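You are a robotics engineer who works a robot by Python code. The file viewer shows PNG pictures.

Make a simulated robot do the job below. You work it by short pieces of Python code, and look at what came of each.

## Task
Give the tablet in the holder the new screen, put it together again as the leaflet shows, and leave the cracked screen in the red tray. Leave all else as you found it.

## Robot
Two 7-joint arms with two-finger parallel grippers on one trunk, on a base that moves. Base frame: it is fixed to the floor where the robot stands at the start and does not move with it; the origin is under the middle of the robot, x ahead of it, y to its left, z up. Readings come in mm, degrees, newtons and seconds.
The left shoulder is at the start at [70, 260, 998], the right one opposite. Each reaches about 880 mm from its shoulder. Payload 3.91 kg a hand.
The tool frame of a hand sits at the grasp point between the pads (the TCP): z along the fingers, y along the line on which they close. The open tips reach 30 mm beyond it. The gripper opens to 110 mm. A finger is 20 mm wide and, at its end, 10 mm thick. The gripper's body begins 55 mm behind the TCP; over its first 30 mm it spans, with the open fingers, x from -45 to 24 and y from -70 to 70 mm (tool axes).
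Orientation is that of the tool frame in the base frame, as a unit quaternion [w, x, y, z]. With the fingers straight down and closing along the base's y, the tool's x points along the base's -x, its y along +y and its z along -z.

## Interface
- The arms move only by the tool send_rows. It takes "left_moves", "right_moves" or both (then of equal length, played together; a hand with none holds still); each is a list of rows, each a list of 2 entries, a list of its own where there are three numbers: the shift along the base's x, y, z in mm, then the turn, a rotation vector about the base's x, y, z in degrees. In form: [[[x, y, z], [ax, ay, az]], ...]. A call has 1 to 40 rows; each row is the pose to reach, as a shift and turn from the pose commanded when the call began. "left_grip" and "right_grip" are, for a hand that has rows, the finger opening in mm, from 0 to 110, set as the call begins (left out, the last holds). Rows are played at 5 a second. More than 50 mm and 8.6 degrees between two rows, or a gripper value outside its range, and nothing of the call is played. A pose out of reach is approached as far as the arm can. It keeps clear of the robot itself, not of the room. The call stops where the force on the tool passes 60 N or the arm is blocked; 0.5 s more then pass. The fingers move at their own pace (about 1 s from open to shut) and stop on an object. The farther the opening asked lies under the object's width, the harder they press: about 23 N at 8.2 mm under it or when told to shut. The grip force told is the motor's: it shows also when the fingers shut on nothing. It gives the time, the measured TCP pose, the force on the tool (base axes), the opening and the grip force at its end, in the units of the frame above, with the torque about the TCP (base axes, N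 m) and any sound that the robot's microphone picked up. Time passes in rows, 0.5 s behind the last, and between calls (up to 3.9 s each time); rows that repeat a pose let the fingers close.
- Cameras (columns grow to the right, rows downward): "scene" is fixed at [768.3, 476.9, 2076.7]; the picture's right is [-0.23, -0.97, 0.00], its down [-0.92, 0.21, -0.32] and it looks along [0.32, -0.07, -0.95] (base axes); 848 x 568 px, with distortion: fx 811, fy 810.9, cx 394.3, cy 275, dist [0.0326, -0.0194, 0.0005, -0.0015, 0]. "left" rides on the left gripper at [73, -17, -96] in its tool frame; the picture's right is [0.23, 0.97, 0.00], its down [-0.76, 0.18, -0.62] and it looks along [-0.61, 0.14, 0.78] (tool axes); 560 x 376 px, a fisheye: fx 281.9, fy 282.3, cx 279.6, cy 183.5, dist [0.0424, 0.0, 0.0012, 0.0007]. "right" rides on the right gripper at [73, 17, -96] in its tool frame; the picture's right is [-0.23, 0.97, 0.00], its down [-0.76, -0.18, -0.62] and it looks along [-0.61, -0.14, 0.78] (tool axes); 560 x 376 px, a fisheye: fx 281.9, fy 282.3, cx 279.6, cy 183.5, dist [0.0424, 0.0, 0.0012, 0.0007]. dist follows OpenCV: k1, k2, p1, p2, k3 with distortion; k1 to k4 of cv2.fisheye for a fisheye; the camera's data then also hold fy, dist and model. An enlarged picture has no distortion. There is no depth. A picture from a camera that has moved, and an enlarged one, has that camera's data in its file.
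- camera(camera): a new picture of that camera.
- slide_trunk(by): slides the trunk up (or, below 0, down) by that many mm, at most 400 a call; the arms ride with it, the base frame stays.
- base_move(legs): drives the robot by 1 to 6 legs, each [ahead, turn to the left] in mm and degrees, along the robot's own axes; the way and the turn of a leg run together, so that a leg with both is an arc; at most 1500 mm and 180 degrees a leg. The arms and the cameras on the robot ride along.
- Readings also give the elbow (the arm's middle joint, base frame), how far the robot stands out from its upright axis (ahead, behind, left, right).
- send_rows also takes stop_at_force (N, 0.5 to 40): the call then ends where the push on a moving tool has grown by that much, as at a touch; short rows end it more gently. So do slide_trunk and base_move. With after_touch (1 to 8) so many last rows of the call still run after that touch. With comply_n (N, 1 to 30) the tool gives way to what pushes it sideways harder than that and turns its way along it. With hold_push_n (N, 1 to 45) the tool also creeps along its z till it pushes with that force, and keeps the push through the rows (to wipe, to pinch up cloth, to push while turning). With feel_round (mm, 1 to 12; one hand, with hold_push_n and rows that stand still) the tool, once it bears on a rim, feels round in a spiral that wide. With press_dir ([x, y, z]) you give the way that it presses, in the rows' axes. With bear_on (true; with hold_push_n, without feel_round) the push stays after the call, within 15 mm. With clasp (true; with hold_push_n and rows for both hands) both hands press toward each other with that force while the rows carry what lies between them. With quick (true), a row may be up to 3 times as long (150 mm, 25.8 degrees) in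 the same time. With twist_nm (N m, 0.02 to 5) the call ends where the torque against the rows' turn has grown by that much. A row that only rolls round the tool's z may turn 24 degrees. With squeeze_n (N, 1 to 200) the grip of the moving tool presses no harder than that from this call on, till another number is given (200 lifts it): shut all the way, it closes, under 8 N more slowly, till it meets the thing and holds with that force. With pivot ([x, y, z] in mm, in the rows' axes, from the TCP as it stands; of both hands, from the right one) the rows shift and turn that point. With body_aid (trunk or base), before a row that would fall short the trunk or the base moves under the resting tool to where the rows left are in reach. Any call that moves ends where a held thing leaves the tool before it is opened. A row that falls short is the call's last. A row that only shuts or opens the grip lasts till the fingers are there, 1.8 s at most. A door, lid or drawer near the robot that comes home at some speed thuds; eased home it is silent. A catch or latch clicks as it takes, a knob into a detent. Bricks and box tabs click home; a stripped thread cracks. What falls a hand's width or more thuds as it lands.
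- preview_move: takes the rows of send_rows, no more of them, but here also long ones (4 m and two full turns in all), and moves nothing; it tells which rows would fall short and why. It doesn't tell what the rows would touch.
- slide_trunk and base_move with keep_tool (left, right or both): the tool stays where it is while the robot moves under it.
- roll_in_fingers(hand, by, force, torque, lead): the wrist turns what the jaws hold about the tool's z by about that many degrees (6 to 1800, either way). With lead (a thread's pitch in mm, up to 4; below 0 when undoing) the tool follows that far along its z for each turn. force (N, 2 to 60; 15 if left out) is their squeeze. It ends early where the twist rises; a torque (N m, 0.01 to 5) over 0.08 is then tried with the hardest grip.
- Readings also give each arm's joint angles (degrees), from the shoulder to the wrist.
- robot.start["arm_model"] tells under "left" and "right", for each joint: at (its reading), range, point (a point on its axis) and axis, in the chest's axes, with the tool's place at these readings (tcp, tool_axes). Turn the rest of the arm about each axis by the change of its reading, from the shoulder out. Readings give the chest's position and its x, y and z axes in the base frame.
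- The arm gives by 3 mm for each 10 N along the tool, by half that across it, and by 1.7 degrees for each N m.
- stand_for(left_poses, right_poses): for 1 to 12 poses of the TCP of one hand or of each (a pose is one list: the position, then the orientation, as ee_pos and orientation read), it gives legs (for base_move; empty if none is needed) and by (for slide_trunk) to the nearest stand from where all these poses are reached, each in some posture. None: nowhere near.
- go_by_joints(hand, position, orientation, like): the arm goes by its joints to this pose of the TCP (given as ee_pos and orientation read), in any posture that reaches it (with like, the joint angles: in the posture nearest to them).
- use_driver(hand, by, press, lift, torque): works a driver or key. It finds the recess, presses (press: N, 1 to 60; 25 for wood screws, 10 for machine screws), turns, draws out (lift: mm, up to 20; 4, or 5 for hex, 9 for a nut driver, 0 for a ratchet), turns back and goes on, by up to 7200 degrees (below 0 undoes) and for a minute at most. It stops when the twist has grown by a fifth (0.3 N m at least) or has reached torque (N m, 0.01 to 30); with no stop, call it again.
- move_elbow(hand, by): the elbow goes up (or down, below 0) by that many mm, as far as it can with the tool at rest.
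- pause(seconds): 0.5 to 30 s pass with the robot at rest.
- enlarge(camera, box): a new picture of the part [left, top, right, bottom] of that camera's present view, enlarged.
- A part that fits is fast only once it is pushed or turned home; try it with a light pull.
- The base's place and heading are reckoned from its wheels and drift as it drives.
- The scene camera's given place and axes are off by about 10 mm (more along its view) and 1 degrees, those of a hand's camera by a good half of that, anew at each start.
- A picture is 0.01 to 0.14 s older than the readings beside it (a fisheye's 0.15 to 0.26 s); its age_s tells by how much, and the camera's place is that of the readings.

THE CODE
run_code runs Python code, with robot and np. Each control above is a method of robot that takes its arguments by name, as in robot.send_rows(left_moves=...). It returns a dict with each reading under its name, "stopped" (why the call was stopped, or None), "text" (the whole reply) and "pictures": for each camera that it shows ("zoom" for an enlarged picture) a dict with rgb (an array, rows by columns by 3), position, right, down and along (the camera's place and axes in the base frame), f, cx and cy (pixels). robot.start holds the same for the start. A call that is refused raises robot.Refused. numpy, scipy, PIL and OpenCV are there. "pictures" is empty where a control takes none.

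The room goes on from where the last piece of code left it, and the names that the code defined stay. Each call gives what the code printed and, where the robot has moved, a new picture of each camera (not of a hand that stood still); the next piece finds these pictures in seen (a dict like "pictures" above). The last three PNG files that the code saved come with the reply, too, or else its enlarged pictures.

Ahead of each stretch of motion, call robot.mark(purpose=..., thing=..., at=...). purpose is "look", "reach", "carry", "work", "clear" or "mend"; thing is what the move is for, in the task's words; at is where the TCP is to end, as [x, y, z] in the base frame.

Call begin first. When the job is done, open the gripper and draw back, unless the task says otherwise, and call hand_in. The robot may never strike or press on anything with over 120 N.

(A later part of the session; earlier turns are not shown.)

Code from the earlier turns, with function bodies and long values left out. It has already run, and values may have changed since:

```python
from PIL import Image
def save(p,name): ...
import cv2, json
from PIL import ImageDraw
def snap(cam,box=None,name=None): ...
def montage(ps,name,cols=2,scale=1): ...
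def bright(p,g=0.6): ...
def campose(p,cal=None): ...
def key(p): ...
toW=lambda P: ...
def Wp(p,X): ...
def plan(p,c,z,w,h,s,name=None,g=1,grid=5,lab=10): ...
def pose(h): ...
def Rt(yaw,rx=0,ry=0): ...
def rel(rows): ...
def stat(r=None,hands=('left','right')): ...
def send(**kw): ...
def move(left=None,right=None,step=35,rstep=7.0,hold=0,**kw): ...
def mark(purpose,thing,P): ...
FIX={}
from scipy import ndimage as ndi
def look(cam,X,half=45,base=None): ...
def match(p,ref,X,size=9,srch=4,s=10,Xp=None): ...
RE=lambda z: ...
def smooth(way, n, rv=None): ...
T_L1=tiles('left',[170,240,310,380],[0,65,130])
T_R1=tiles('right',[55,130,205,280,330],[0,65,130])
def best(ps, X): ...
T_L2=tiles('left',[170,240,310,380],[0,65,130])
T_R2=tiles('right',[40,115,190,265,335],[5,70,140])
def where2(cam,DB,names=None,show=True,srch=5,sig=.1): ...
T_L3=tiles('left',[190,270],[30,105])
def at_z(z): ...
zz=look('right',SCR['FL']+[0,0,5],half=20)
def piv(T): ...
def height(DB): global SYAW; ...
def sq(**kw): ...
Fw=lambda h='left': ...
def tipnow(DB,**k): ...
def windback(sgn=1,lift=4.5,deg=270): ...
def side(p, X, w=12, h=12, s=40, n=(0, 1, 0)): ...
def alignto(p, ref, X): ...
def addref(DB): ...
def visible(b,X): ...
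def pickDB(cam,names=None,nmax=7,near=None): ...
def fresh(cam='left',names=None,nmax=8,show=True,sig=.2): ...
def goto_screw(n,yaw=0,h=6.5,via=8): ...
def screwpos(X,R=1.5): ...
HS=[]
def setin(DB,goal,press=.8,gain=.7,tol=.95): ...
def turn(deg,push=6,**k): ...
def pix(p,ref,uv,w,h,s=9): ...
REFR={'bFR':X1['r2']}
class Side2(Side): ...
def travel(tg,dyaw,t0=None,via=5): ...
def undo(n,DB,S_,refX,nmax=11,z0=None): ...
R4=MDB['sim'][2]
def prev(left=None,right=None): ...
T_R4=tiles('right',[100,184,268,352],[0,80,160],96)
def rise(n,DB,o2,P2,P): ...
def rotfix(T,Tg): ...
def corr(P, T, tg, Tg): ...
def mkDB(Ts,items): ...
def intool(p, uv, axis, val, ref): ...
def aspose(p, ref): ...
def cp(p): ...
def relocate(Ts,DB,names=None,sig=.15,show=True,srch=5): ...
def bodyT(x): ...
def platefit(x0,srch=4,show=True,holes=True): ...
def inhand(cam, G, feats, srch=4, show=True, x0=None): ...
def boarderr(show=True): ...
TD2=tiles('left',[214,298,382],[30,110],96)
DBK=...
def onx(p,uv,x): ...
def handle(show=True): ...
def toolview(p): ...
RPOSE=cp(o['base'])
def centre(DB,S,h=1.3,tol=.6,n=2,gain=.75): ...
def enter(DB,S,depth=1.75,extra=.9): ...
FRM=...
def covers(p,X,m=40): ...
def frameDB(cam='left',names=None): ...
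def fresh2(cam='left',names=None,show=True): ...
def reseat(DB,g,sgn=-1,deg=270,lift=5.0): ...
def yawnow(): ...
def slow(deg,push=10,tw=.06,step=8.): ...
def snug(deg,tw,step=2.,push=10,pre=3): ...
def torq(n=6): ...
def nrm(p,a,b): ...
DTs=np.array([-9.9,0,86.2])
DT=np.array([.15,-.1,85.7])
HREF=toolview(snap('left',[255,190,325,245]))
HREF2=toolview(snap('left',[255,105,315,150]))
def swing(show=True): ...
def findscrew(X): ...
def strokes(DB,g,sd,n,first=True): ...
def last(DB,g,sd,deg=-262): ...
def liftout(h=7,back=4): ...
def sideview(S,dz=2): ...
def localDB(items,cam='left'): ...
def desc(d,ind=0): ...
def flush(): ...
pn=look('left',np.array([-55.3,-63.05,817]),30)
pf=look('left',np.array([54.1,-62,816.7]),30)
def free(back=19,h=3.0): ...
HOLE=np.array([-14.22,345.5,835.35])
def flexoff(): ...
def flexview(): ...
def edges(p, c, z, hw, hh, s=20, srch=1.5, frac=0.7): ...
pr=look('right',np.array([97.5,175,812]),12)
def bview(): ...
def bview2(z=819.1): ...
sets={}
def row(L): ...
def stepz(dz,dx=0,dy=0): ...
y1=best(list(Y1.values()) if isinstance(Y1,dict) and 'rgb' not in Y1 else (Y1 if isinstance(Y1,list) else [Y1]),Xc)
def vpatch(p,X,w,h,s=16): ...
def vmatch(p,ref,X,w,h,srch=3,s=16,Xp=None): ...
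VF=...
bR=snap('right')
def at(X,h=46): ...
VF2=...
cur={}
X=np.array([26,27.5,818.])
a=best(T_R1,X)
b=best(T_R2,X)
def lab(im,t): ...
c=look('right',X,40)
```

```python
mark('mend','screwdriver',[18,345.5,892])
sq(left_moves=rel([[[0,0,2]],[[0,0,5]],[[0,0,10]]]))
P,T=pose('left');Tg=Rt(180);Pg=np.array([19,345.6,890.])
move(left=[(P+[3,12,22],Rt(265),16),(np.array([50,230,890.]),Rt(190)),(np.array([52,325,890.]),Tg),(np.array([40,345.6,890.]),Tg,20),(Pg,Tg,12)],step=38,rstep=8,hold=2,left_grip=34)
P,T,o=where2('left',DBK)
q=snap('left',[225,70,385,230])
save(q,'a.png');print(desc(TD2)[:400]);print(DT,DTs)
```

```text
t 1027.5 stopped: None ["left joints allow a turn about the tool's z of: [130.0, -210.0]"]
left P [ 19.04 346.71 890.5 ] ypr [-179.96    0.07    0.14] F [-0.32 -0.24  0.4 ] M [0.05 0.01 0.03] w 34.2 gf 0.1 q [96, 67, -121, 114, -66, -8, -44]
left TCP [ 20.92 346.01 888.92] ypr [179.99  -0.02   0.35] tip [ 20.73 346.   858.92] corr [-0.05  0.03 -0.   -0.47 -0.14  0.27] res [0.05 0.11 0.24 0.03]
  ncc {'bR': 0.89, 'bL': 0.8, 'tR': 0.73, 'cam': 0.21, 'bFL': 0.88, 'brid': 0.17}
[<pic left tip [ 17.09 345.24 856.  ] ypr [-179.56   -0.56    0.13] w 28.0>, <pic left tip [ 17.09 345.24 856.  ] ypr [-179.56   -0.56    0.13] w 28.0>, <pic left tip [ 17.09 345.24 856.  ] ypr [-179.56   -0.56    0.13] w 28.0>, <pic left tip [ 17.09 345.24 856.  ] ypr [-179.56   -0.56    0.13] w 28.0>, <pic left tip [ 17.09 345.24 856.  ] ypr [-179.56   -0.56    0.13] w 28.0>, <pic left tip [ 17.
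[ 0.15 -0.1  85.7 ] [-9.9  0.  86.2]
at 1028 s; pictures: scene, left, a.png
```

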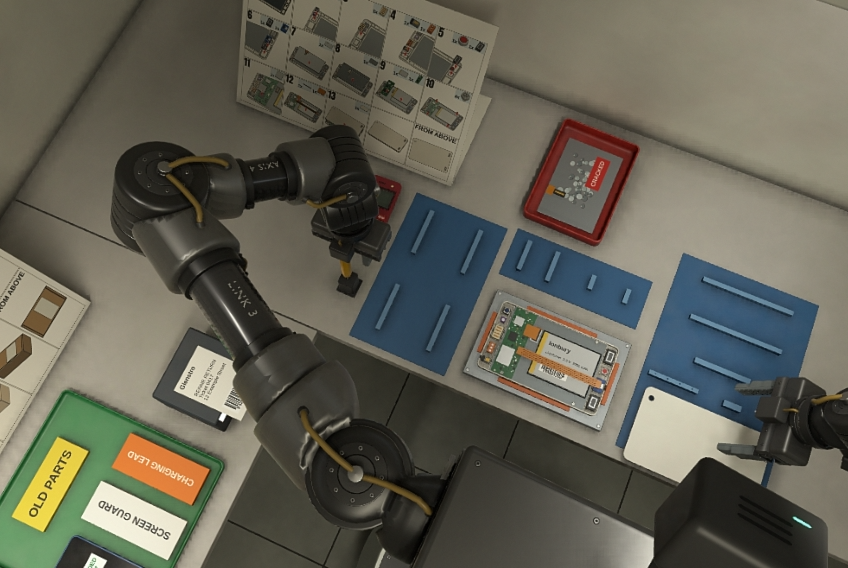

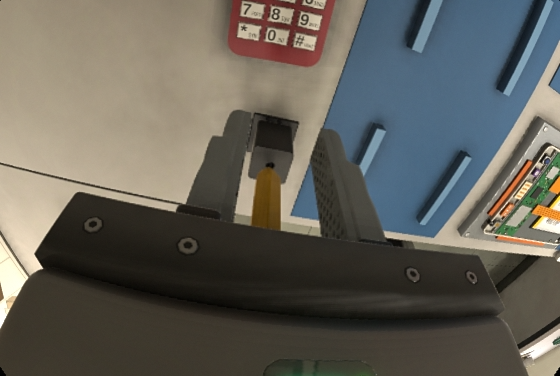

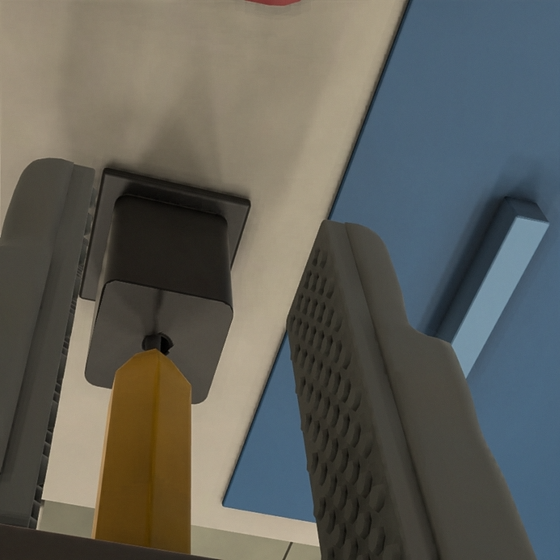

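```python
tgP=np.array([-14.2,345.5,885.9]);d=tgP-P;rv=rotfix(T,Rt(180))
sq(left_moves=smooth([(d,rv)],6)+rel([[d,rv]]))
P,T,o=where2('left',DBK)
def hmeasure():
    # handle marks against the former grip (tool frame)
    q=toolview(snap('left',[250,185,330,250]));X=np.array([3.3,-.7,32.7]);u,c,Y=match(q,HREF,X,(7,5),7);print('cap',(Y-X)[:2],round(c,2));return q
q=hmeasure();print(desc(HREF2)[:200])
montage(handle()+[plan(HREF,(4,0),32.7,20,20,22,None,.6,1,5),plan(HREF2,(4,0),-30.5,20,20,22,None,.6,1,5)],'a.png',2)
```

```text
left TCP [-15.91 345.03 885.1 ] ypr [-179.96   -0.13   -0.45] tip [-15.68 344.96 855.1 ] corr [ 0.   -0.03  0.01  1.14 -1.1  -0.37] res [0.1  0.04 0.06]
  ncc {'bR': 0.98, 'bL': 0.98, 'tR': 0.94, 'brid': 0.18}
cap [6.71 2.49] 0.97
<pic fixed>
at 1029 s; pictures: scene, left, a.png
```

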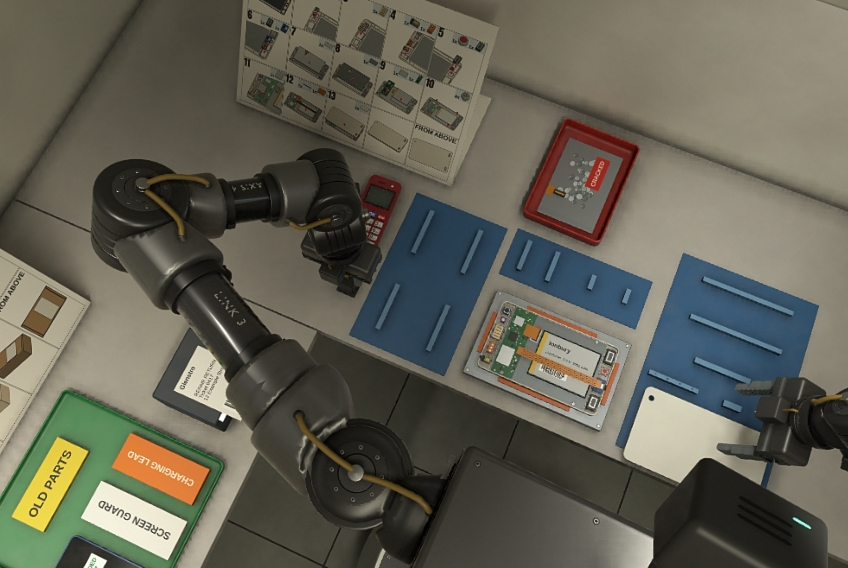

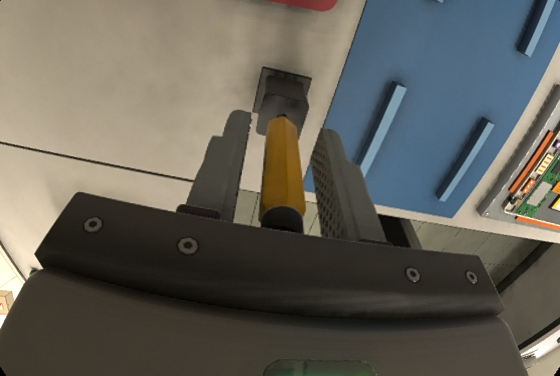

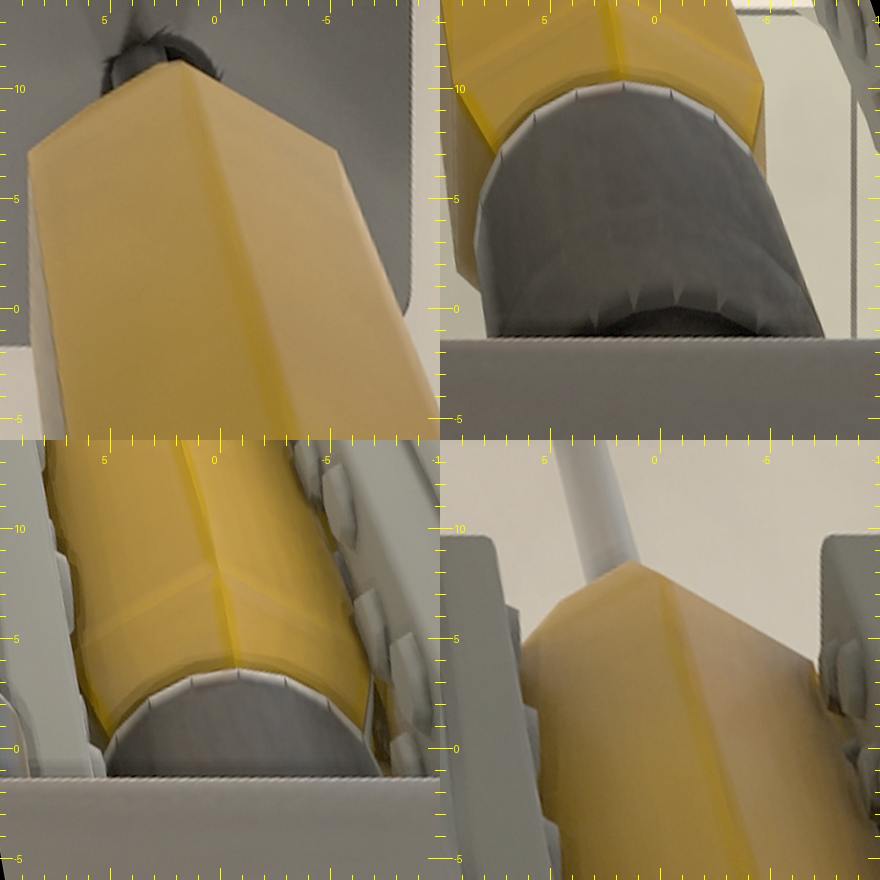

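```python
Tg=Rt(180,0,3.1);tgP=np.array([-10.5,346.2,885.75]);d=tgP-P;rv=rotfix(T,Tg);d[:2]*=.9
sq(left_moves=rel([[d*.4,rv*.4],[d*.8,rv*.8],[d,rv],[d,rv]]),left_grip=21)
P,T,o=where2('left',DBK);q=hmeasure()
montage(handle(),'a.png',2)
```

```text
left TCP [-11.79 346.08 884.76] ypr [-179.95    0.1     3.14] tip [-13.43 346.13 854.81] corr [-0.    0.02  0.02 -1.18  0.14 -1.35] res [0.03 0.07 0.06]
  ncc {'bR': 0.97, 'bL': 0.96, 'tR': 0.94, 'brid': 0.49}
cap [-0.81  1.49] 0.98
at 1030 s; pictures: scene, left, a.png
```

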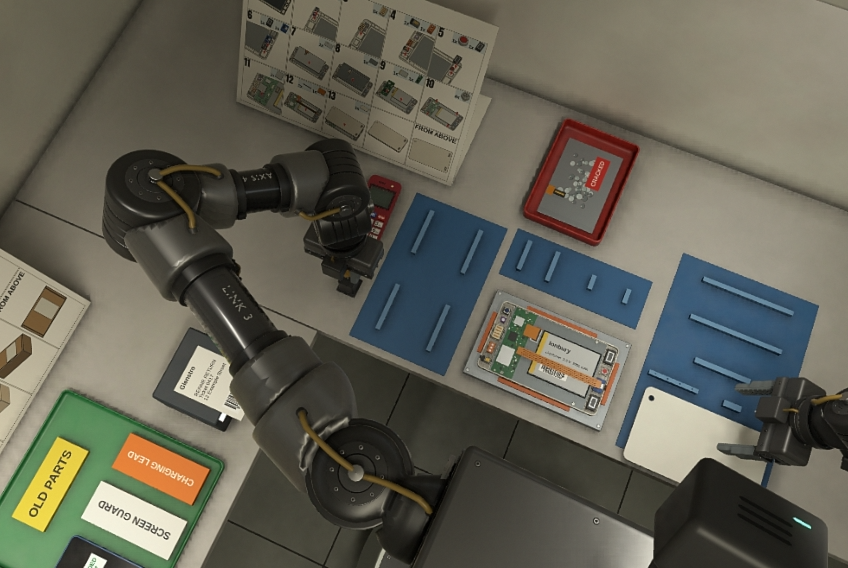

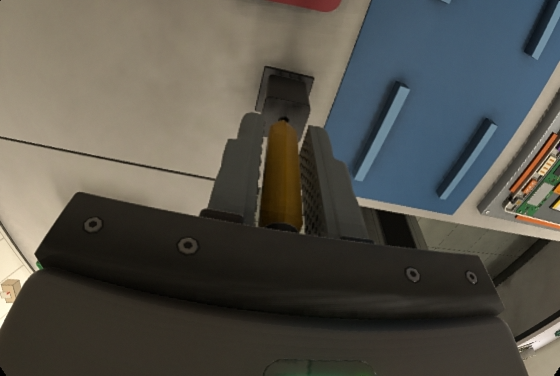

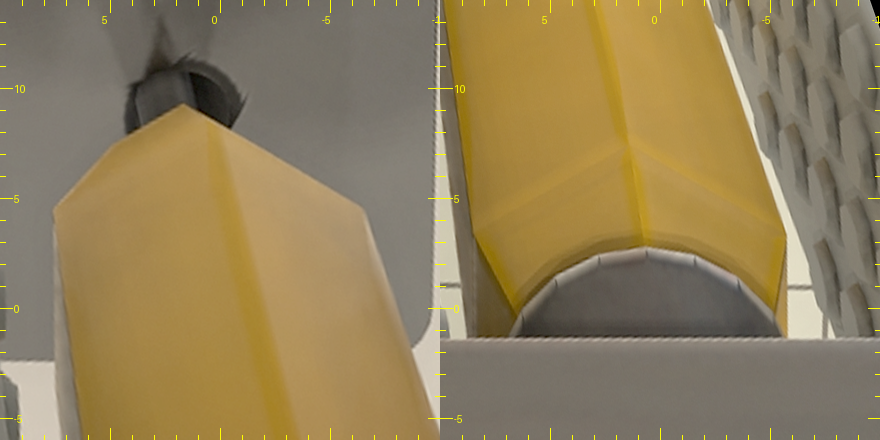

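```python
sq(left_moves=rel([[[0,0,0]]]*6),left_grip=0,squeeze_n=200)
P,T,o=where2('left',DBK);stat(hands=('left',))
DT=np.array([1.4,0,(P[2]-800.1)/np.cos(np.radians(3.1))]);print(DT)
t=P+T@DT;print('tip',t)
# straighten about the tip while rising along the hole
d=np.array([HOLE[0]-t[0],HOLE[1]-t[1],0]);rv=rotfix(T,Rt(180))
rows=[[d*.5+[0,0,1],rv*.5],[d+[0,0,3],rv],[d+[0,0,10],rv],[d+[0,0,22],rv],[d+[0,0,35],rv],[d+[0,0,46],rv],[d+[0,0,52],rv]]
send(left_moves=rel(rows),pivot=piv(T))
P,T,o=where2('left',DBK)
q=toolview(snap('left',[255,75,315,135]));montage([plan(q,(0,0),-DT[2],16,16,30,None,.7,1,5),plan(toolview(sets['PS0']) if 0 else q,(0,0),-DT[2]+3,16,16,30,None,.7,1,5)],'a.png',2);hmeasure()
```

```text
left TCP [-11.51 346.12 884.75] ypr [-179.96    0.1     3.14] tip [-13.15 346.17 854.79] corr [ 0.01  0.02  0.01 -1.26  0.15 -1.46] res [0.01 0.06 0.05]
  ncc {'bR': 0.97, 'bL': 0.96, 'tR': 0.88, 'brid': 0.17}
left P [-11.65 346.2  887.2 ] ypr [-179.96    0.05    3.15] F [0.34 0.38 0.9 ] M [ 0.02  0.03 -0.02] w 13.3 gf 22.8 q [95, 69, -121, 118, -68, -8, -42]
[ 1.4   0.   84.77]
tip [-14.75 346.27 800.03]
t 1033.8 stopped: None ["left joints allow a turn about the tool's z of: [130.0, -210.0]"]
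left P [-15.78 347.25 939.9 ] ypr [179.93  -0.18  -0.18] F [ 0.06 -0.08 -0.3 ] M [-0.02 -0.02 -0.01] w 13.3 gf 22.8 q [102, 74, -117, 125, -76, -6, -38]
left TCP [-15.31 346.51 936.51] ypr [-179.96   -0.      0.03] tip [-15.33 346.51 906.51] corr [-0.01 -0.04  0.04 -2.05 -0.51 -0.84] res [0.12 0.13 0.21 0.02]
  ncc {'bR': 0.97, 'bL': 0.97, 'tR': 0.75, 'cam': 0.19, 'bFL': 0.89, 'brid': 0.16}
cap [-1.32 -0.27] 0.97
at 1034 s; pictures: scene, left, a.png
```

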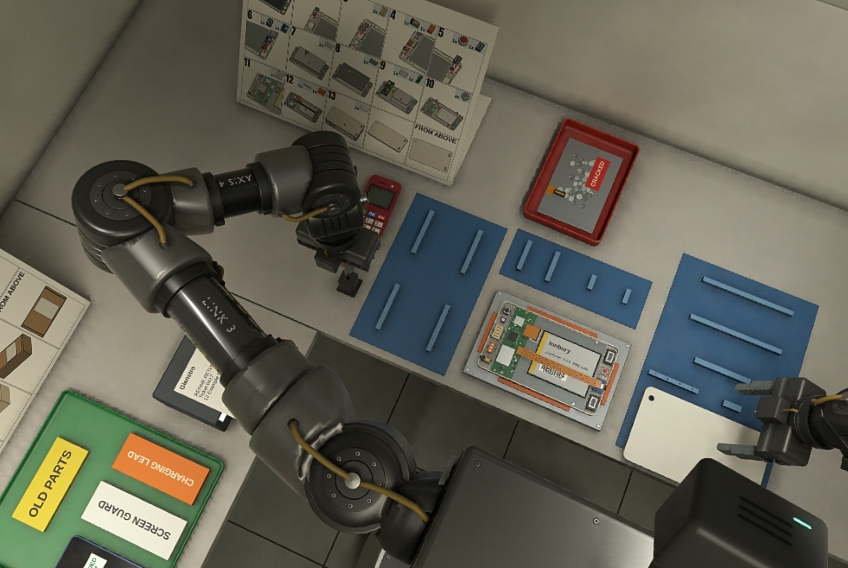

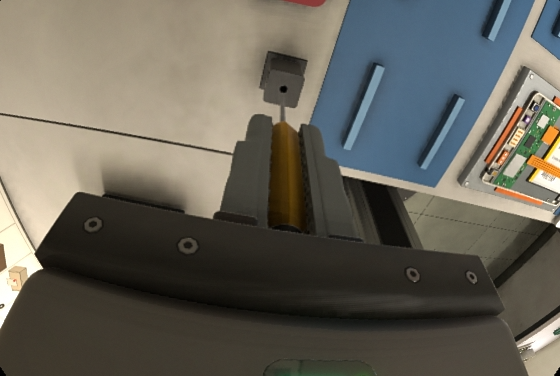

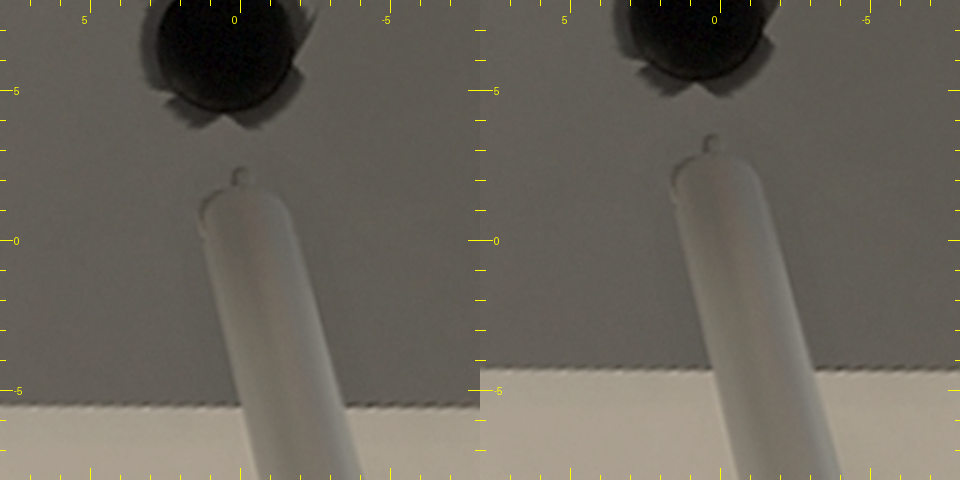

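```python
DT=np.array([1.45,-.1,84.8]);HREF_old=HREF;HREF=toolview(snap('left',[255,190,325,245]))
BF={'shield2':((35,57,817.3),17,4),'smds':((45,49,816.5),12,5),'bridge':((25.7,27.7,818.6),21,3),'chip':((7,57.5,817),15,3),'FL':((54.3,58,817.3),6,3),'pin':((54,70.5,818.3),4,3),'cam':((43,89,818),11,6),'purple':((27,89,818),10,5),'wallc':((55,97,817),8,4),'fenceL':((63,61,812.8),7,3),'rimc':((38,23,816),6,5),'yellow':((25,17,819.2),24,3)}
def sideshot():
    b=snap('right');FIX[key(b)]=(np.eye(3),RPOSE['position']-toW(campose(b)[1]));return look('right',np.array([38,58,817.]),42,b)
def rise(ref,p=None,names=None):
    p=p or sideshot();o={n:vmatch(p,ref,X,w,h,2.5) for n,(X,w,h) in BF.items() if not names or n in names}
    z0=np.mean([o[n][0][1] for n in ('cam','purple','wallc') if o[n][1]>.9]);x0=np.mean([o[n][0][0] for n in ('cam','purple','wallc') if o[n][1]>.9])
    print('  '+' '.join('%s %.2f/%.2f%s'%(n,v[0][0]-x0,v[0][1]-z0,'' if v[1]>.9 else '?') for n,v in o.items()));return p
SB0=sideshot();_=rise(SB0)
Tg=Rt(142);FLs=np.array([54.3,58,817.8]);Pg=FLs+[0,0,4.5]-Tg@DT
mark('mend','far-left screw',Pg)
P,T=pose('left')
move(left=[(P+[12,-50,4],Rt(175)),(Pg+[-6,25,16],Tg),(Pg,Tg,12)],step=40,hold=2)
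P,T,D_=fresh2();print('tip',P+T@DT);swing()
S0,pz=findscrew(FLs);_=rise(SB0)
montage([sideview(FLs+[0,0,.7],1),plan(pz,FLs[:2],817.8,14,14,32,None,.8,1,5)],'a.png',2)
```

```text
shield2 0.00/0.00 smds -0.00/-0.00 bridge 0.00/0.00 chip 0.00/-0.00 FL -0.00/0.00 pin -0.03/-0.00 cam -0.00/-0.00 purple -0.00/0.00 wallc -0.00/0.00 fenceL 0.00/0.00 rimc -0.00/-0.00 yellow -0.00/0.00
t 1036.6 stopped: None ["left joints allow a turn about the tool's z of: [140.0, -210.0]"]
left P [ 56.32  57.01 906.2 ] ypr [142.09   0.12   0.23] F [-0.82  0.27 -0.3 ] M [-0.05  0.01 -0.02] w 13.3 gf 23.4 q [91, 24, -112, 114, -70, -7, -37]
left TCP [ 55.51  56.99 905.12] ypr [142.27   0.18   0.31] tip [ 55.34  57.08 875.12] corr [-0.    0.03  0.02  0.11  0.5   1.45] res [0.1  0.11]
  ncc {'spkF': 0.96, 'spkN': 0.96, 'red': 0.37}
tip [ 56.25  56.45 820.31]
  cap moved [0.01 0.03] 0.96
screw (0.13306845724582672, array([ 54.58,  56.68, 817.8 ])) (0.44698086380958557, array([ 54.81,  57.39, 817.8 ]))
  shield2 -0.05/0.01 smds 0.02/0.02 bridge -0.03/0.04 chip 0.06/0.02 FL 0.01/0.03? pin -0.33/-0.09 cam 0.04/0.02 purple -0.03/-0.02 wallc -0.02/0.01 fenceL -0.06/0.15 rimc 0.02/0.04 yellow -0.59/0.04
at 1037 s; pictures: scene, left, a.png
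```

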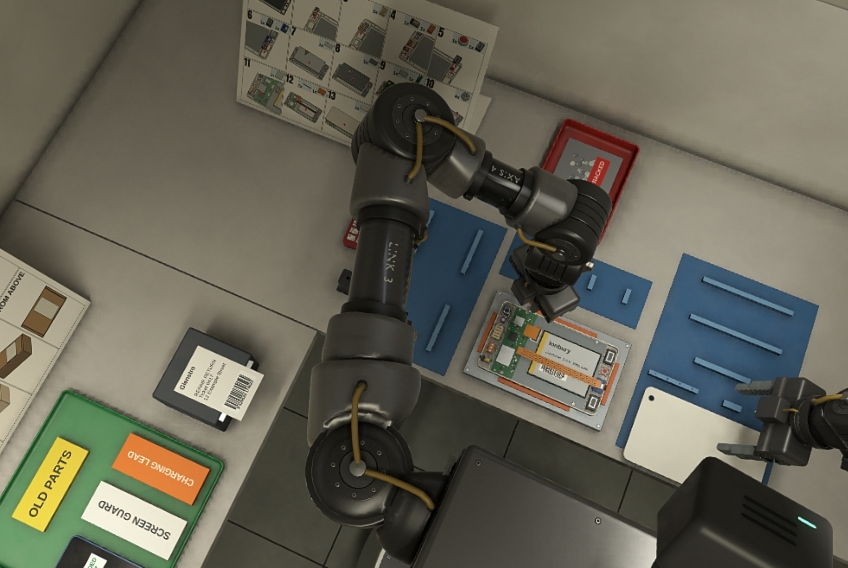

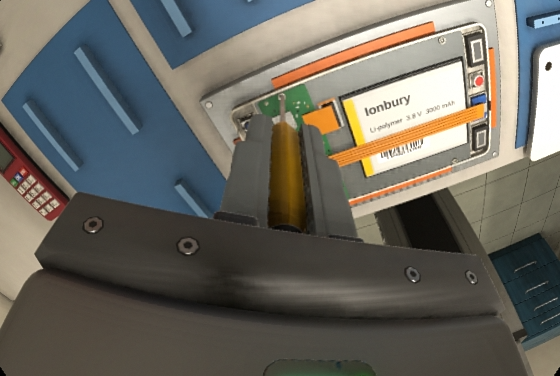

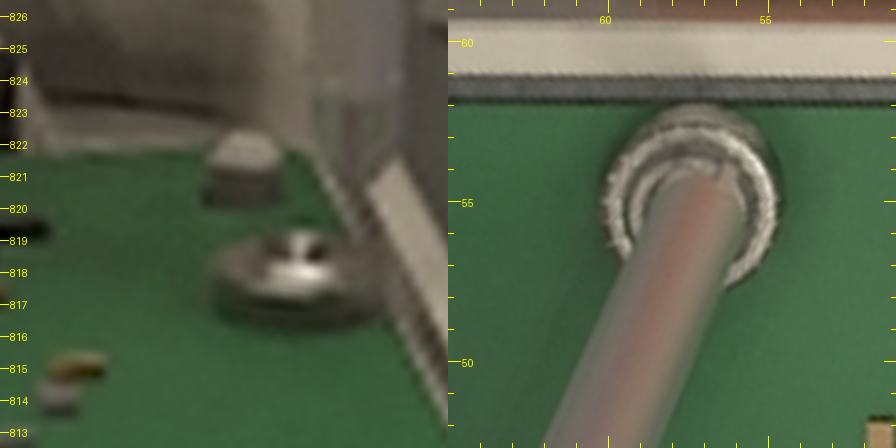

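```python
S=np.array([54.85,57.4,817.75])
items=[('FR',(54.1,-62,816.7),8),('spkF',FRM['spkF'][0],8),('rim',(37,22,817),7),('text',(20,-5,819.2),9),('bar',(-26,-33,819.2),8),('bolt',(70.09,109.54,810.42),8),('fen',(62,61,812.8),5),('brc',(35.5,49,819.1),5)]
DB=localDB([i for i in items if i[0] not in('bolt','fen')]);print(list(DB))
t=centre(DB,S,h=1.2,n=3,tol=.55)
montage([sideview(FLs+[0,0,.7],1)],'a.png',1)
```

```text
['FR', 'spkF', 'rim', 'text', 'bar']
  tip-screw [ 1.39 -0.99  2.5 ]
  tip-screw [-0.14  0.68  2.96]
  tip-screw [ 0.    0.4  -0.53]
at 1038 s; pictures: scene, a.png
```

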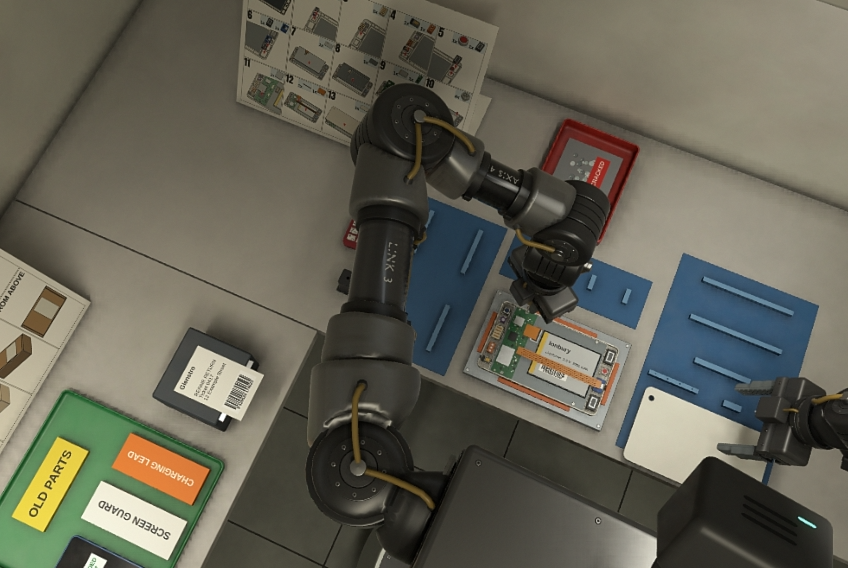

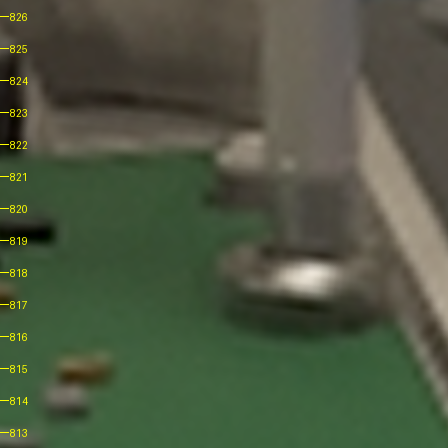

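```python
sq(left_moves=rel([[[-.25,-.3,.2]],[[-.25,-.3,-1.]],[[-.25,-.3,-2.]],[[-.25,-.3,-2.]]]))
t=tipnow(DB);print(t-S,Fw());swing();_=rise(SB0)
montage([sideview(FLs+[0,0,.7],1)],'a.png',1)
```

```text
[-0.09 -0.04 -0.7 ] [-0.89  1.21  0.9 ]
  cap moved [0.01 0.04] 0.96
  shield2 0.02/0.01 smds -0.02/-0.01 bridge 0.04/0.01 chip 0.00/0.00 FL -0.26/-0.04? pin -0.04/-0.06 cam 0.01/0.02 purple 0.08/-0.01 wallc -0.09/-0.01 fenceL -0.04/0.02 rimc -0.03/-0.01 yellow 0.27/0.00
at 1039 s; pictures: scene, a.png
```

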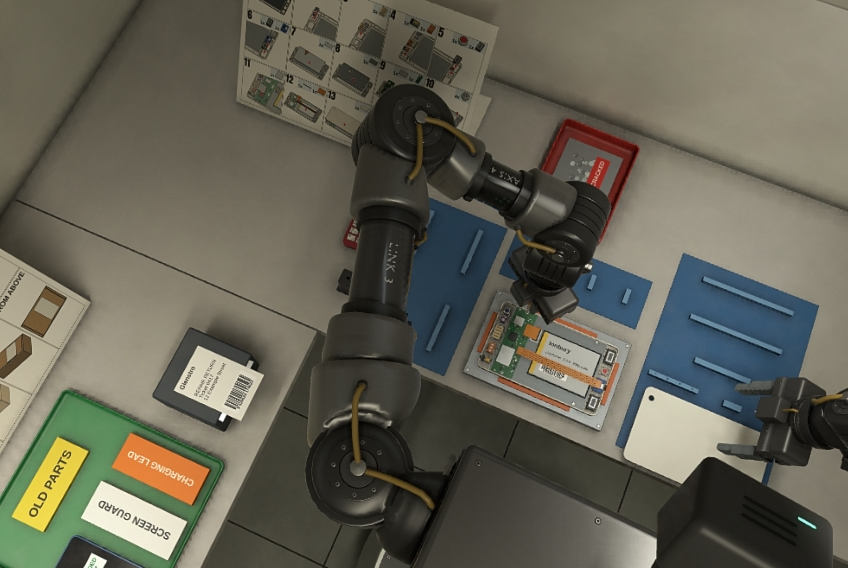

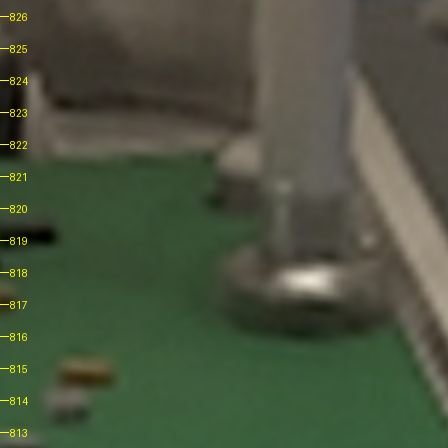

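```python
mark('mend','far-left screw',[54.8,57.4,901])
r=sq(left_moves=rel([[[0,0,0],[0,0,0]]]*4),pivot=piv(pose('left')[1]),hold_push_n=8);print(Fw());t=tipnow(DB);print(t-S);_=rise(SB0)
a=sideview(FLs+[0,0,.7],1)
if t[2]-S[2]<-1.2:
    r=snug(62,.2,step=6.,push=8,pre=0);torq(4);swing();_=rise(SB0)
montage([a,sideview(FLs+[0,0,.7],1)],'a.png',2)
```

```text
[0.45 1.08 7.7 ]
[ 0.02 -0.06 -0.92]
  shield2 -0.07/-0.02 smds 0.01/-0.02 bridge 0.03/0.03 chip -0.00/0.02 FL -0.23/0.01? pin -0.03/-0.05 cam 0.04/0.02 purple 0.03/-0.00 wallc -0.06/-0.01 fenceL -0.02/0.06 rimc -0.00/-0.01 yellow -0.74/-0.00
at 1040 s; pictures: scene, a.png
```

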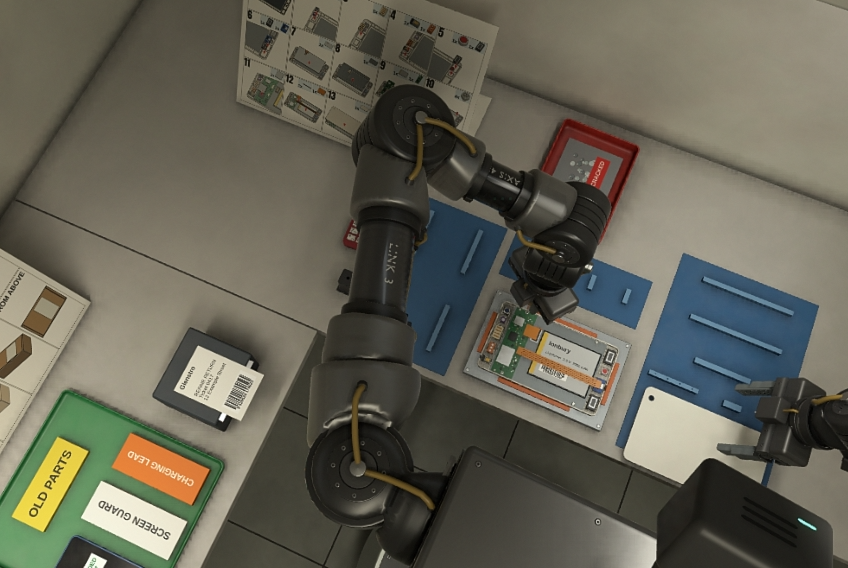

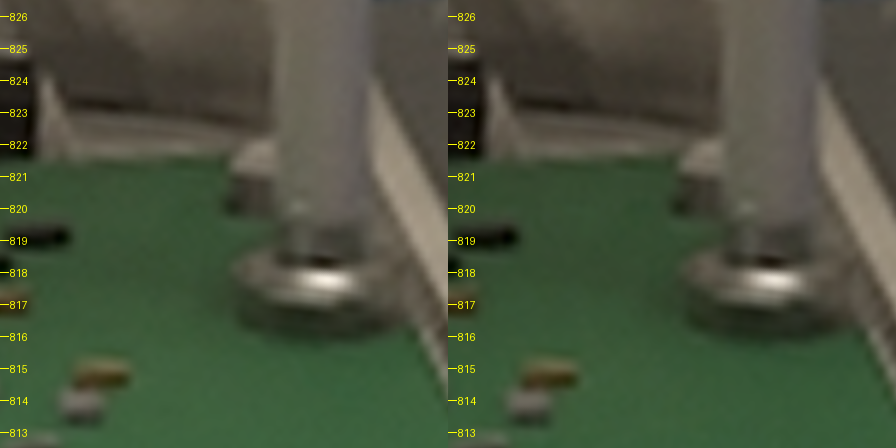

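```python
r=snug(62,.2,step=6.,push=8,pre=0);torq(4);swing();_=rise(SB0)
montage([sideview(FLs+[0,0,.7],1)],'a.png',1)
```

```text
| snug turned -61.8 F [0.07 1.42 7.2 ] M [0.07, -0.04, -0.01] w 13.3 t 1043.0
  Mz [-0.04 -0.03 -0.03 -0.04] mean [ 0.11 -0.04 -0.04  7.85] t 1045.0
  cap moved [ 0.   -0.02] 0.99
  shield2 -0.08/0.03 smds -0.02/0.02 bridge 0.01/0.01 chip -0.03/0.02 FL 0.25/-0.05? pin -0.07/-0.01 cam 0.02/0.00 purple 0.03/0.01 wallc -0.05/-0.02 fenceL -0.09/0.13 rimc -0.02/0.01 yellow 0.06/0.01
at 1045 s; pictures: scene, left, a.png
```

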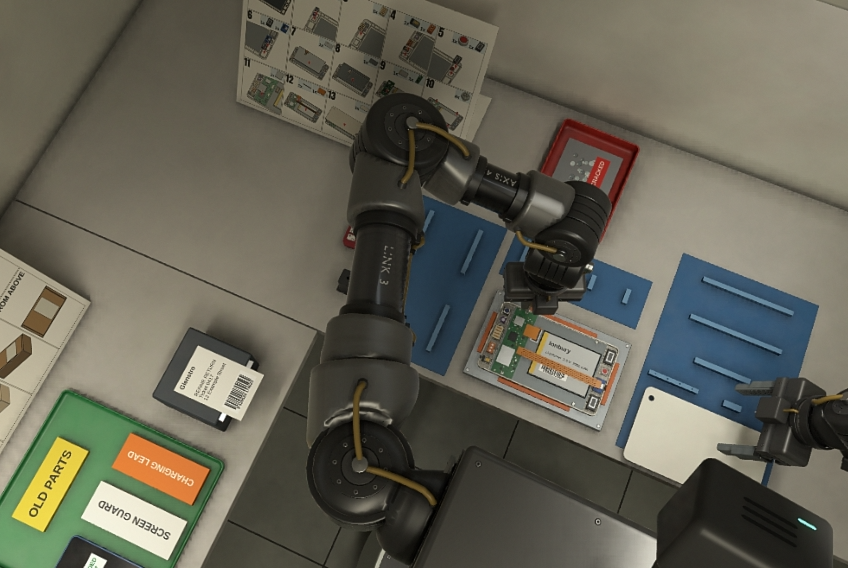

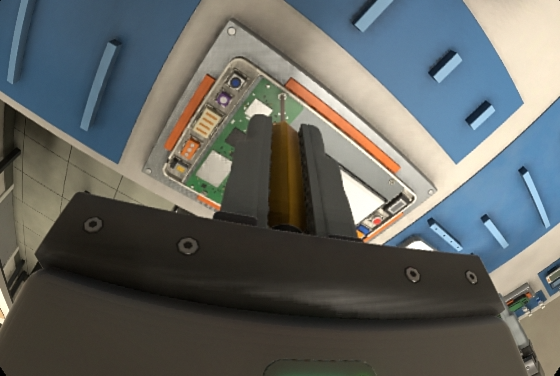

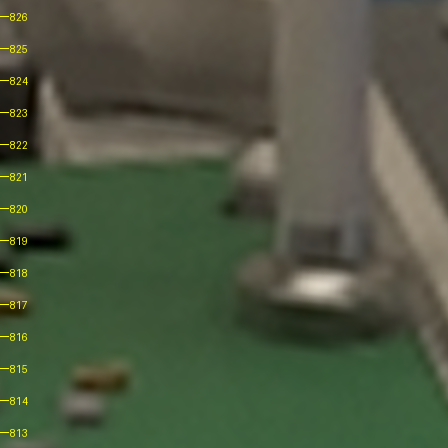

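```python
r=snug(70,.2,step=7.,push=6,pre=0);torq(4);swing();_=rise(SB0);_=rise(SB0)
montage([sideview(FLs+[0,0,.7],1)],'a.png',1)
```

```text
| snug turned -69.7 F [-1.19  1.61  4.5 ] M [0.09, -0.01, 0.0] w 13.3 t 1047.6
  Mz [-0.04 -0.02  0.   -0.05] mean [ 0.07 -0.03 -0.03  5.35] t 1049.6
  cap moved [-0.   -0.02] 0.96
  shield2 -0.04/0.12 smds -0.03/0.13 bridge -0.09/0.01 chip -0.01/0.10 FL -0.04/0.06? pin -1.28/0.06 cam 0.05/0.02 purple 0.00/-0.00 wallc -0.06/-0.01 fenceL 0.02/0.01 rimc 0.02/0.01 yellow -0.35/0.03
  shield2 -0.04/0.12 smds -0.03/0.13 bridge -0.09/0.01 chip -0.01/0.10 FL -0.04/0.06? pin -1.31/0.05 cam 0.05/0.02 purple 0.00/-0.00 wallc -0.06/-0.01 fenceL 0.02/-0.00 rimc 0.02/0.01 yellow -0.35/0.03
at 1050 s; pictures: scene, left, a.png
```

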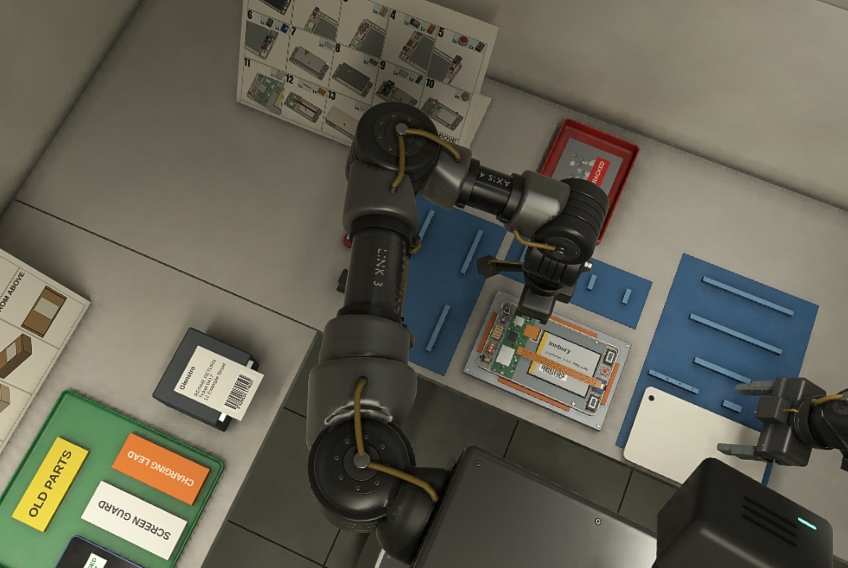

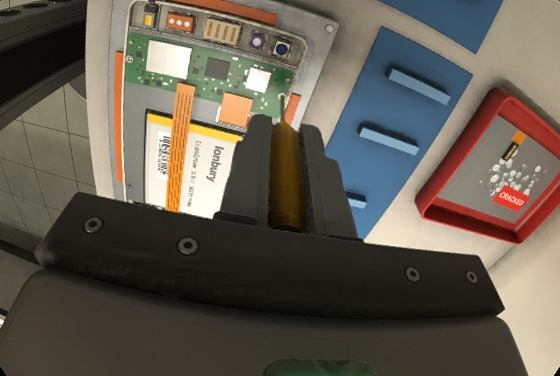

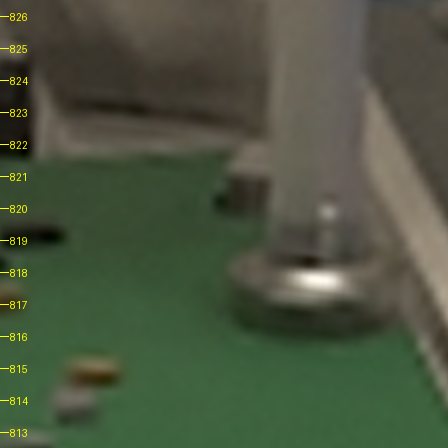

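```python
r=snug(40,.2,step=6.,push=5,pre=0);torq(5);swing();p1=rise(SB0)
print([l for l in r['text'].split('\n') if 'allow' in l])
print({n:vmatch(p1,zz,X,w,h,4) for n,(X,w,h) in BF.items() if n in('shield2','smds','chip','cam','purple','wallc','FL','rimc')})
```

```text
| snug turned -40.3 F [0.3 0.6 2.8] M [0.05, -0.07, -0.07] w 13.3 t 1051.7
  Mz [ 0.   -0.02 -0.04 -0.04 -0.04] mean [ 0.04 -0.03 -0.03  2.76] t 1054.3
  cap moved [-0.01 -0.02] 0.96
  shield2 -0.06/0.16 smds -0.11/0.17 bridge -0.06/-0.01 chip -0.11/0.11 FL -0.26/0.07? pin -1.35/0.14 cam 0.03/0.02 purple 0.04/-0.01 wallc -0.08/-0.02 fenceL -0.10/0.11 rimc -0.03/0.00 yellow -0.86/0.01
["left joints allow a turn about the tool's z of: [310.0, -40.0]"]
{'shield2': (array([3.87, 4.  ]), 0.47), 'smds': (array([ 4.  , -2.65]), 0.88), 'chip': (array([-0.55, -2.59]), 0.96), 'FL': (array([-0.06, -2.64]), 0.98), 'cam': (array([ 0.38, -2.61]), 0.97), 'purple': (array([ 0.2 , -2.56]), 0.97), 'wallc': (array([ 0.39, -2.63]), 0.95), 'rimc': (array([-0.88, -2.76]), 0.99)}
at 1054 s; pictures: scene, left, 4736_zoom.png, 4738_zoom.png
```

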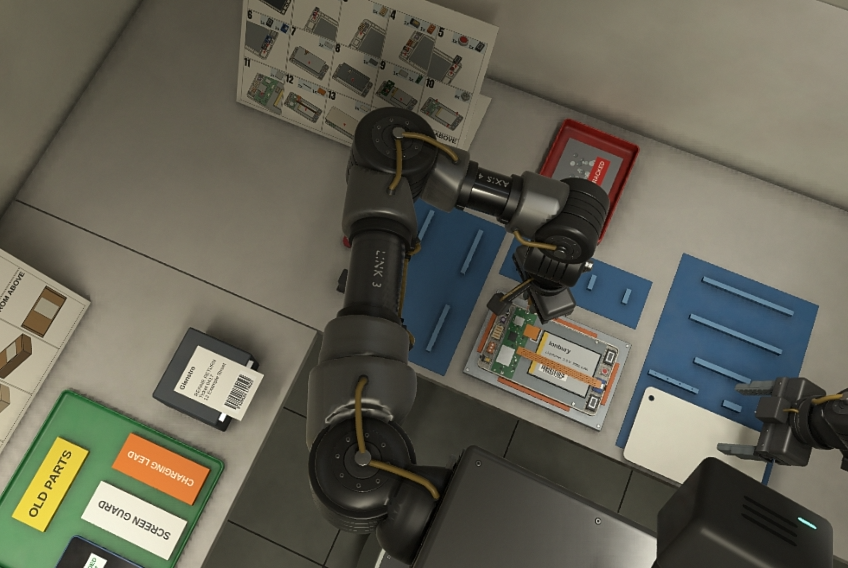

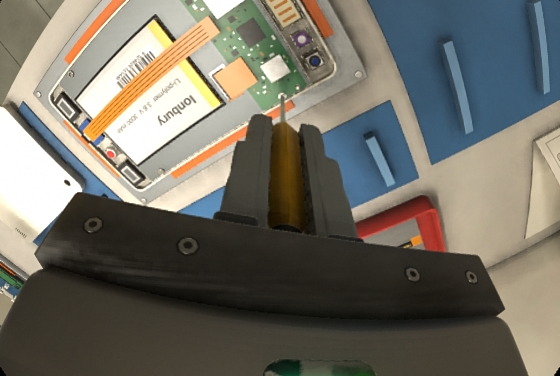

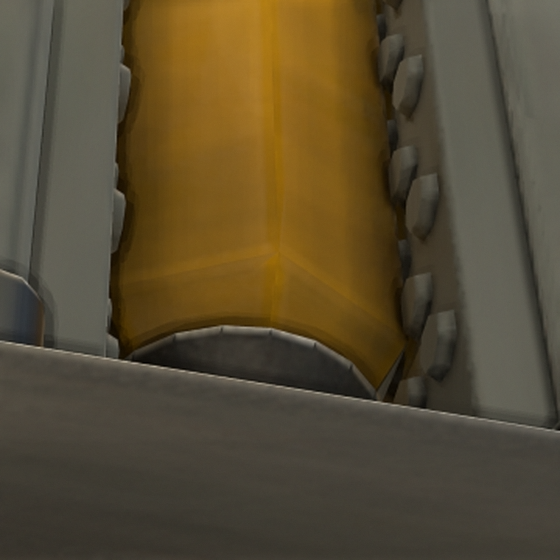

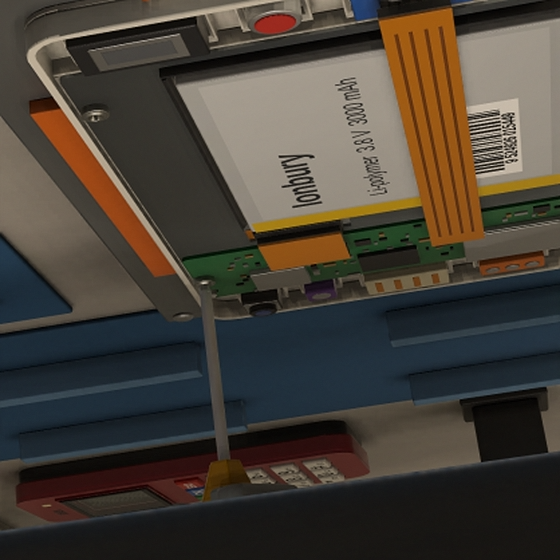

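```python
mark('mend','far-left screw',[54.8,57.4,906])
free(-14,4.2);p1=rise(SB0)
montage([sideview(FLs+[0,0,.7],1)],'a.png',1)
```

```text
cap moved [-0.01  0.01] 0.96
[ 0.72 -0.47  0.9 ]
  shield2 -0.17/0.11 smds -0.11/0.14 bridge 0.03/-0.01 chip -0.11/0.09 FL -0.02/0.08? pin -1.06/0.09 cam 0.02/0.01 purple 0.02/-0.01 wallc -0.04/-0.01 fenceL -0.04/0.03 rimc -0.05/0.00 yellow -0.01/0.01
at 1056 s; pictures: scene, left, a.png
```

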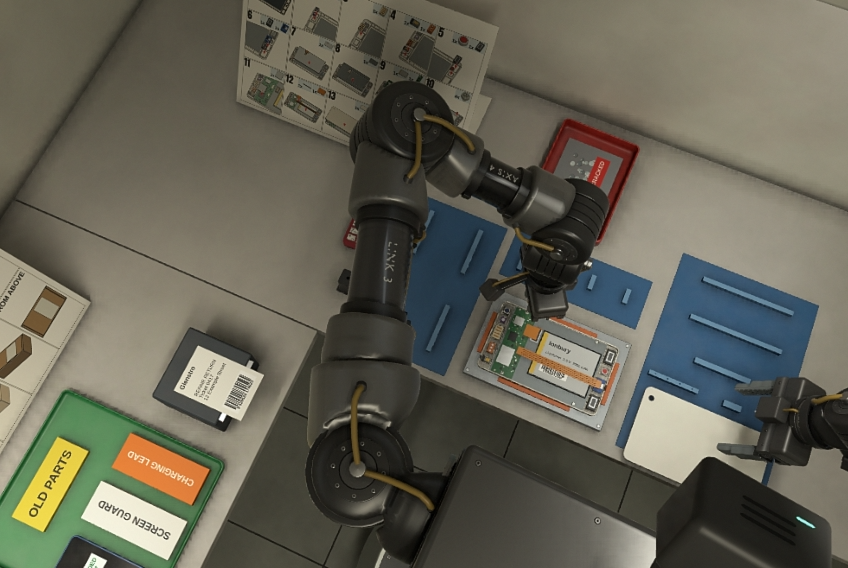

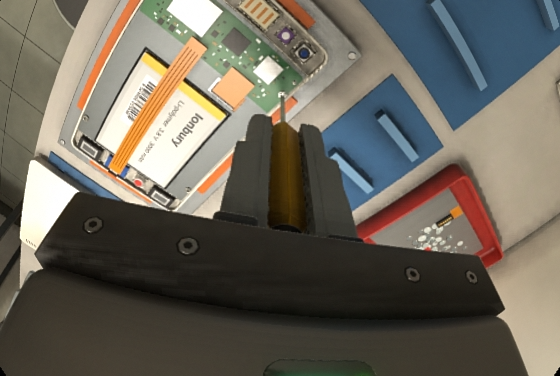

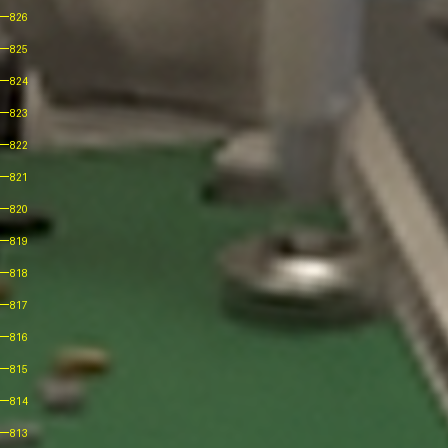

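```python
mark('mend','near-left screw',[-20,75,915])
sq(left_moves=smooth([([0,0,6],[0,0,0],3),([-70,15,12],[0,0,-50])],9),pivot=piv(pose('left')[1]))
p1=rise(SB0)
b=snap('right');pn=look('right',np.array([-50,60,817.]),42,b);pf=p1
montage([vpatch(pn,np.array([-55,58,818.5]),20,12,40),vpatch(pf,np.array([54.3,58,818.5]),20,12,40),vpatch(zz,np.array([54.3,58,818.5]),20,12,40)],'a.png',2)
print({n:vmatch(p1,zz,X,w,h,3.5) for n,(X,w,h) in BF.items() if n in('chip','cam','purple','wallc','FL','rimc')})
```

```text
Traceback (most recent call last):
  File "code319", line 2, in <module>
    sq(left_moves=smooth([([0,0,6],[0,0,0],3),([-70,15,12],[0,0,-50])],9),pivot=piv(pose('left')[1]))
    ~~^^^^^^^^^^^^^^^^^^^^^^^^^^^^^^^^^^^^^^^^^^^^^^^^^^^^^^^^^^^^^^^^^^^^^^^^^^^^^^^^^^^^^^^^^^^^^^^
  File "code92", line 3, in sq
    r=upd(robot.send_rows(**kw),False);h=[l for l in r['text'].split('\n') if 'heard' in l]
          ~~~~~~~~~~~~~~~^^^^^^
Refused: row 4 steps farther than a row can; nothing moved
at 1056 s; pictures: scene
```

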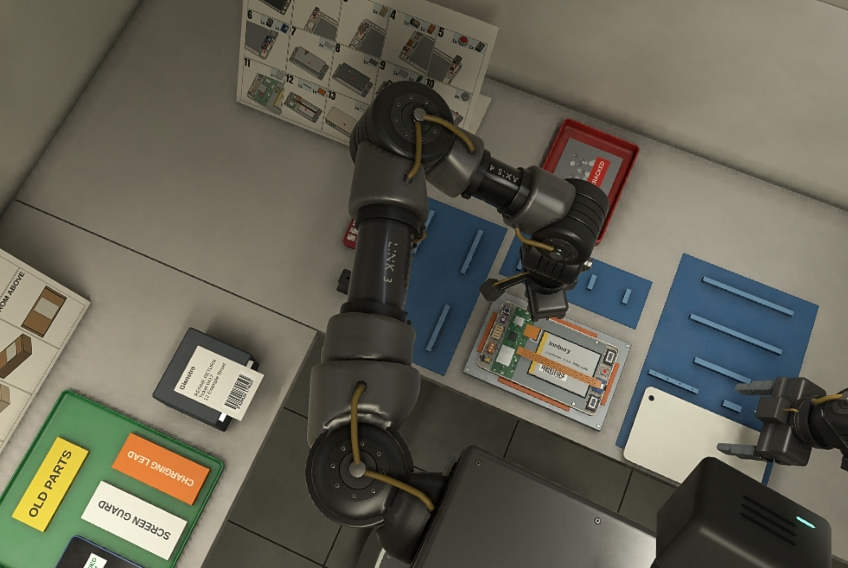

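```python
p1=rise(SB0)
b=snap('right');pn=look('right',np.array([-50,60,817.]),42,b);pf=p1
montage([vpatch(pn,np.array([-55,58,818.5]),20,12,40),vpatch(pf,np.array([54.3,58,818.5]),20,12,40),vpatch(zz,np.array([54.3,58,816.]),20,12,40)[:0].reshape(0,800,3) if 0 else vpatch(SB0,np.array([54.3,58,818.5]),20,12,40),vpatch(zz,np.array([54.3,58,821.]),20,12,40)],'a.png',2)
print({n:vmatch(p1,zz,X,w,h,3.5) for n,(X,w,h) in BF.items() if n in('chip','cam','purple','wallc','FL','rimc')})
print({n:vmatch(SB0,zz,X,w,h,3.5) for n,(X,w,h) in BF.items() if n in('chip','cam','purple','wallc','FL','rimc')})
```

```text
shield2 -0.17/0.11 smds -0.11/0.13 bridge 0.03/-0.01 chip -0.11/0.09 FL -0.02/0.08? pin -1.06/0.09 cam 0.02/0.01 purple 0.02/-0.01 wallc -0.03/-0.01 fenceL -0.04/0.03 rimc -0.05/0.00 yellow -0.01/0.01
{'chip': (array([-0.7 , -2.44]), 0.97), 'FL': (array([-0.52, -2.37]), 0.98), 'cam': (array([ 0.18, -2.47]), 0.96), 'purple': (array([ 0.05, -2.38]), 0.97), 'wallc': (array([ 0.2 , -2.45]), 0.96), 'rimc': (array([-1.06, -2.56]), 0.99)}
{'chip': (array([-0.66, -2.57]), 0.96), 'FL': (array([-0.39, -2.46]), 0.97), 'cam': (array([ 0.14, -2.57]), 0.93), 'purple': (array([ 0.01, -2.41]), 0.96), 'wallc': (array([ 0.2 , -2.54]), 0.95), 'rimc': (array([-1.04, -2.6 ]), 0.99)}
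at 1056 s; pictures: a.png
```

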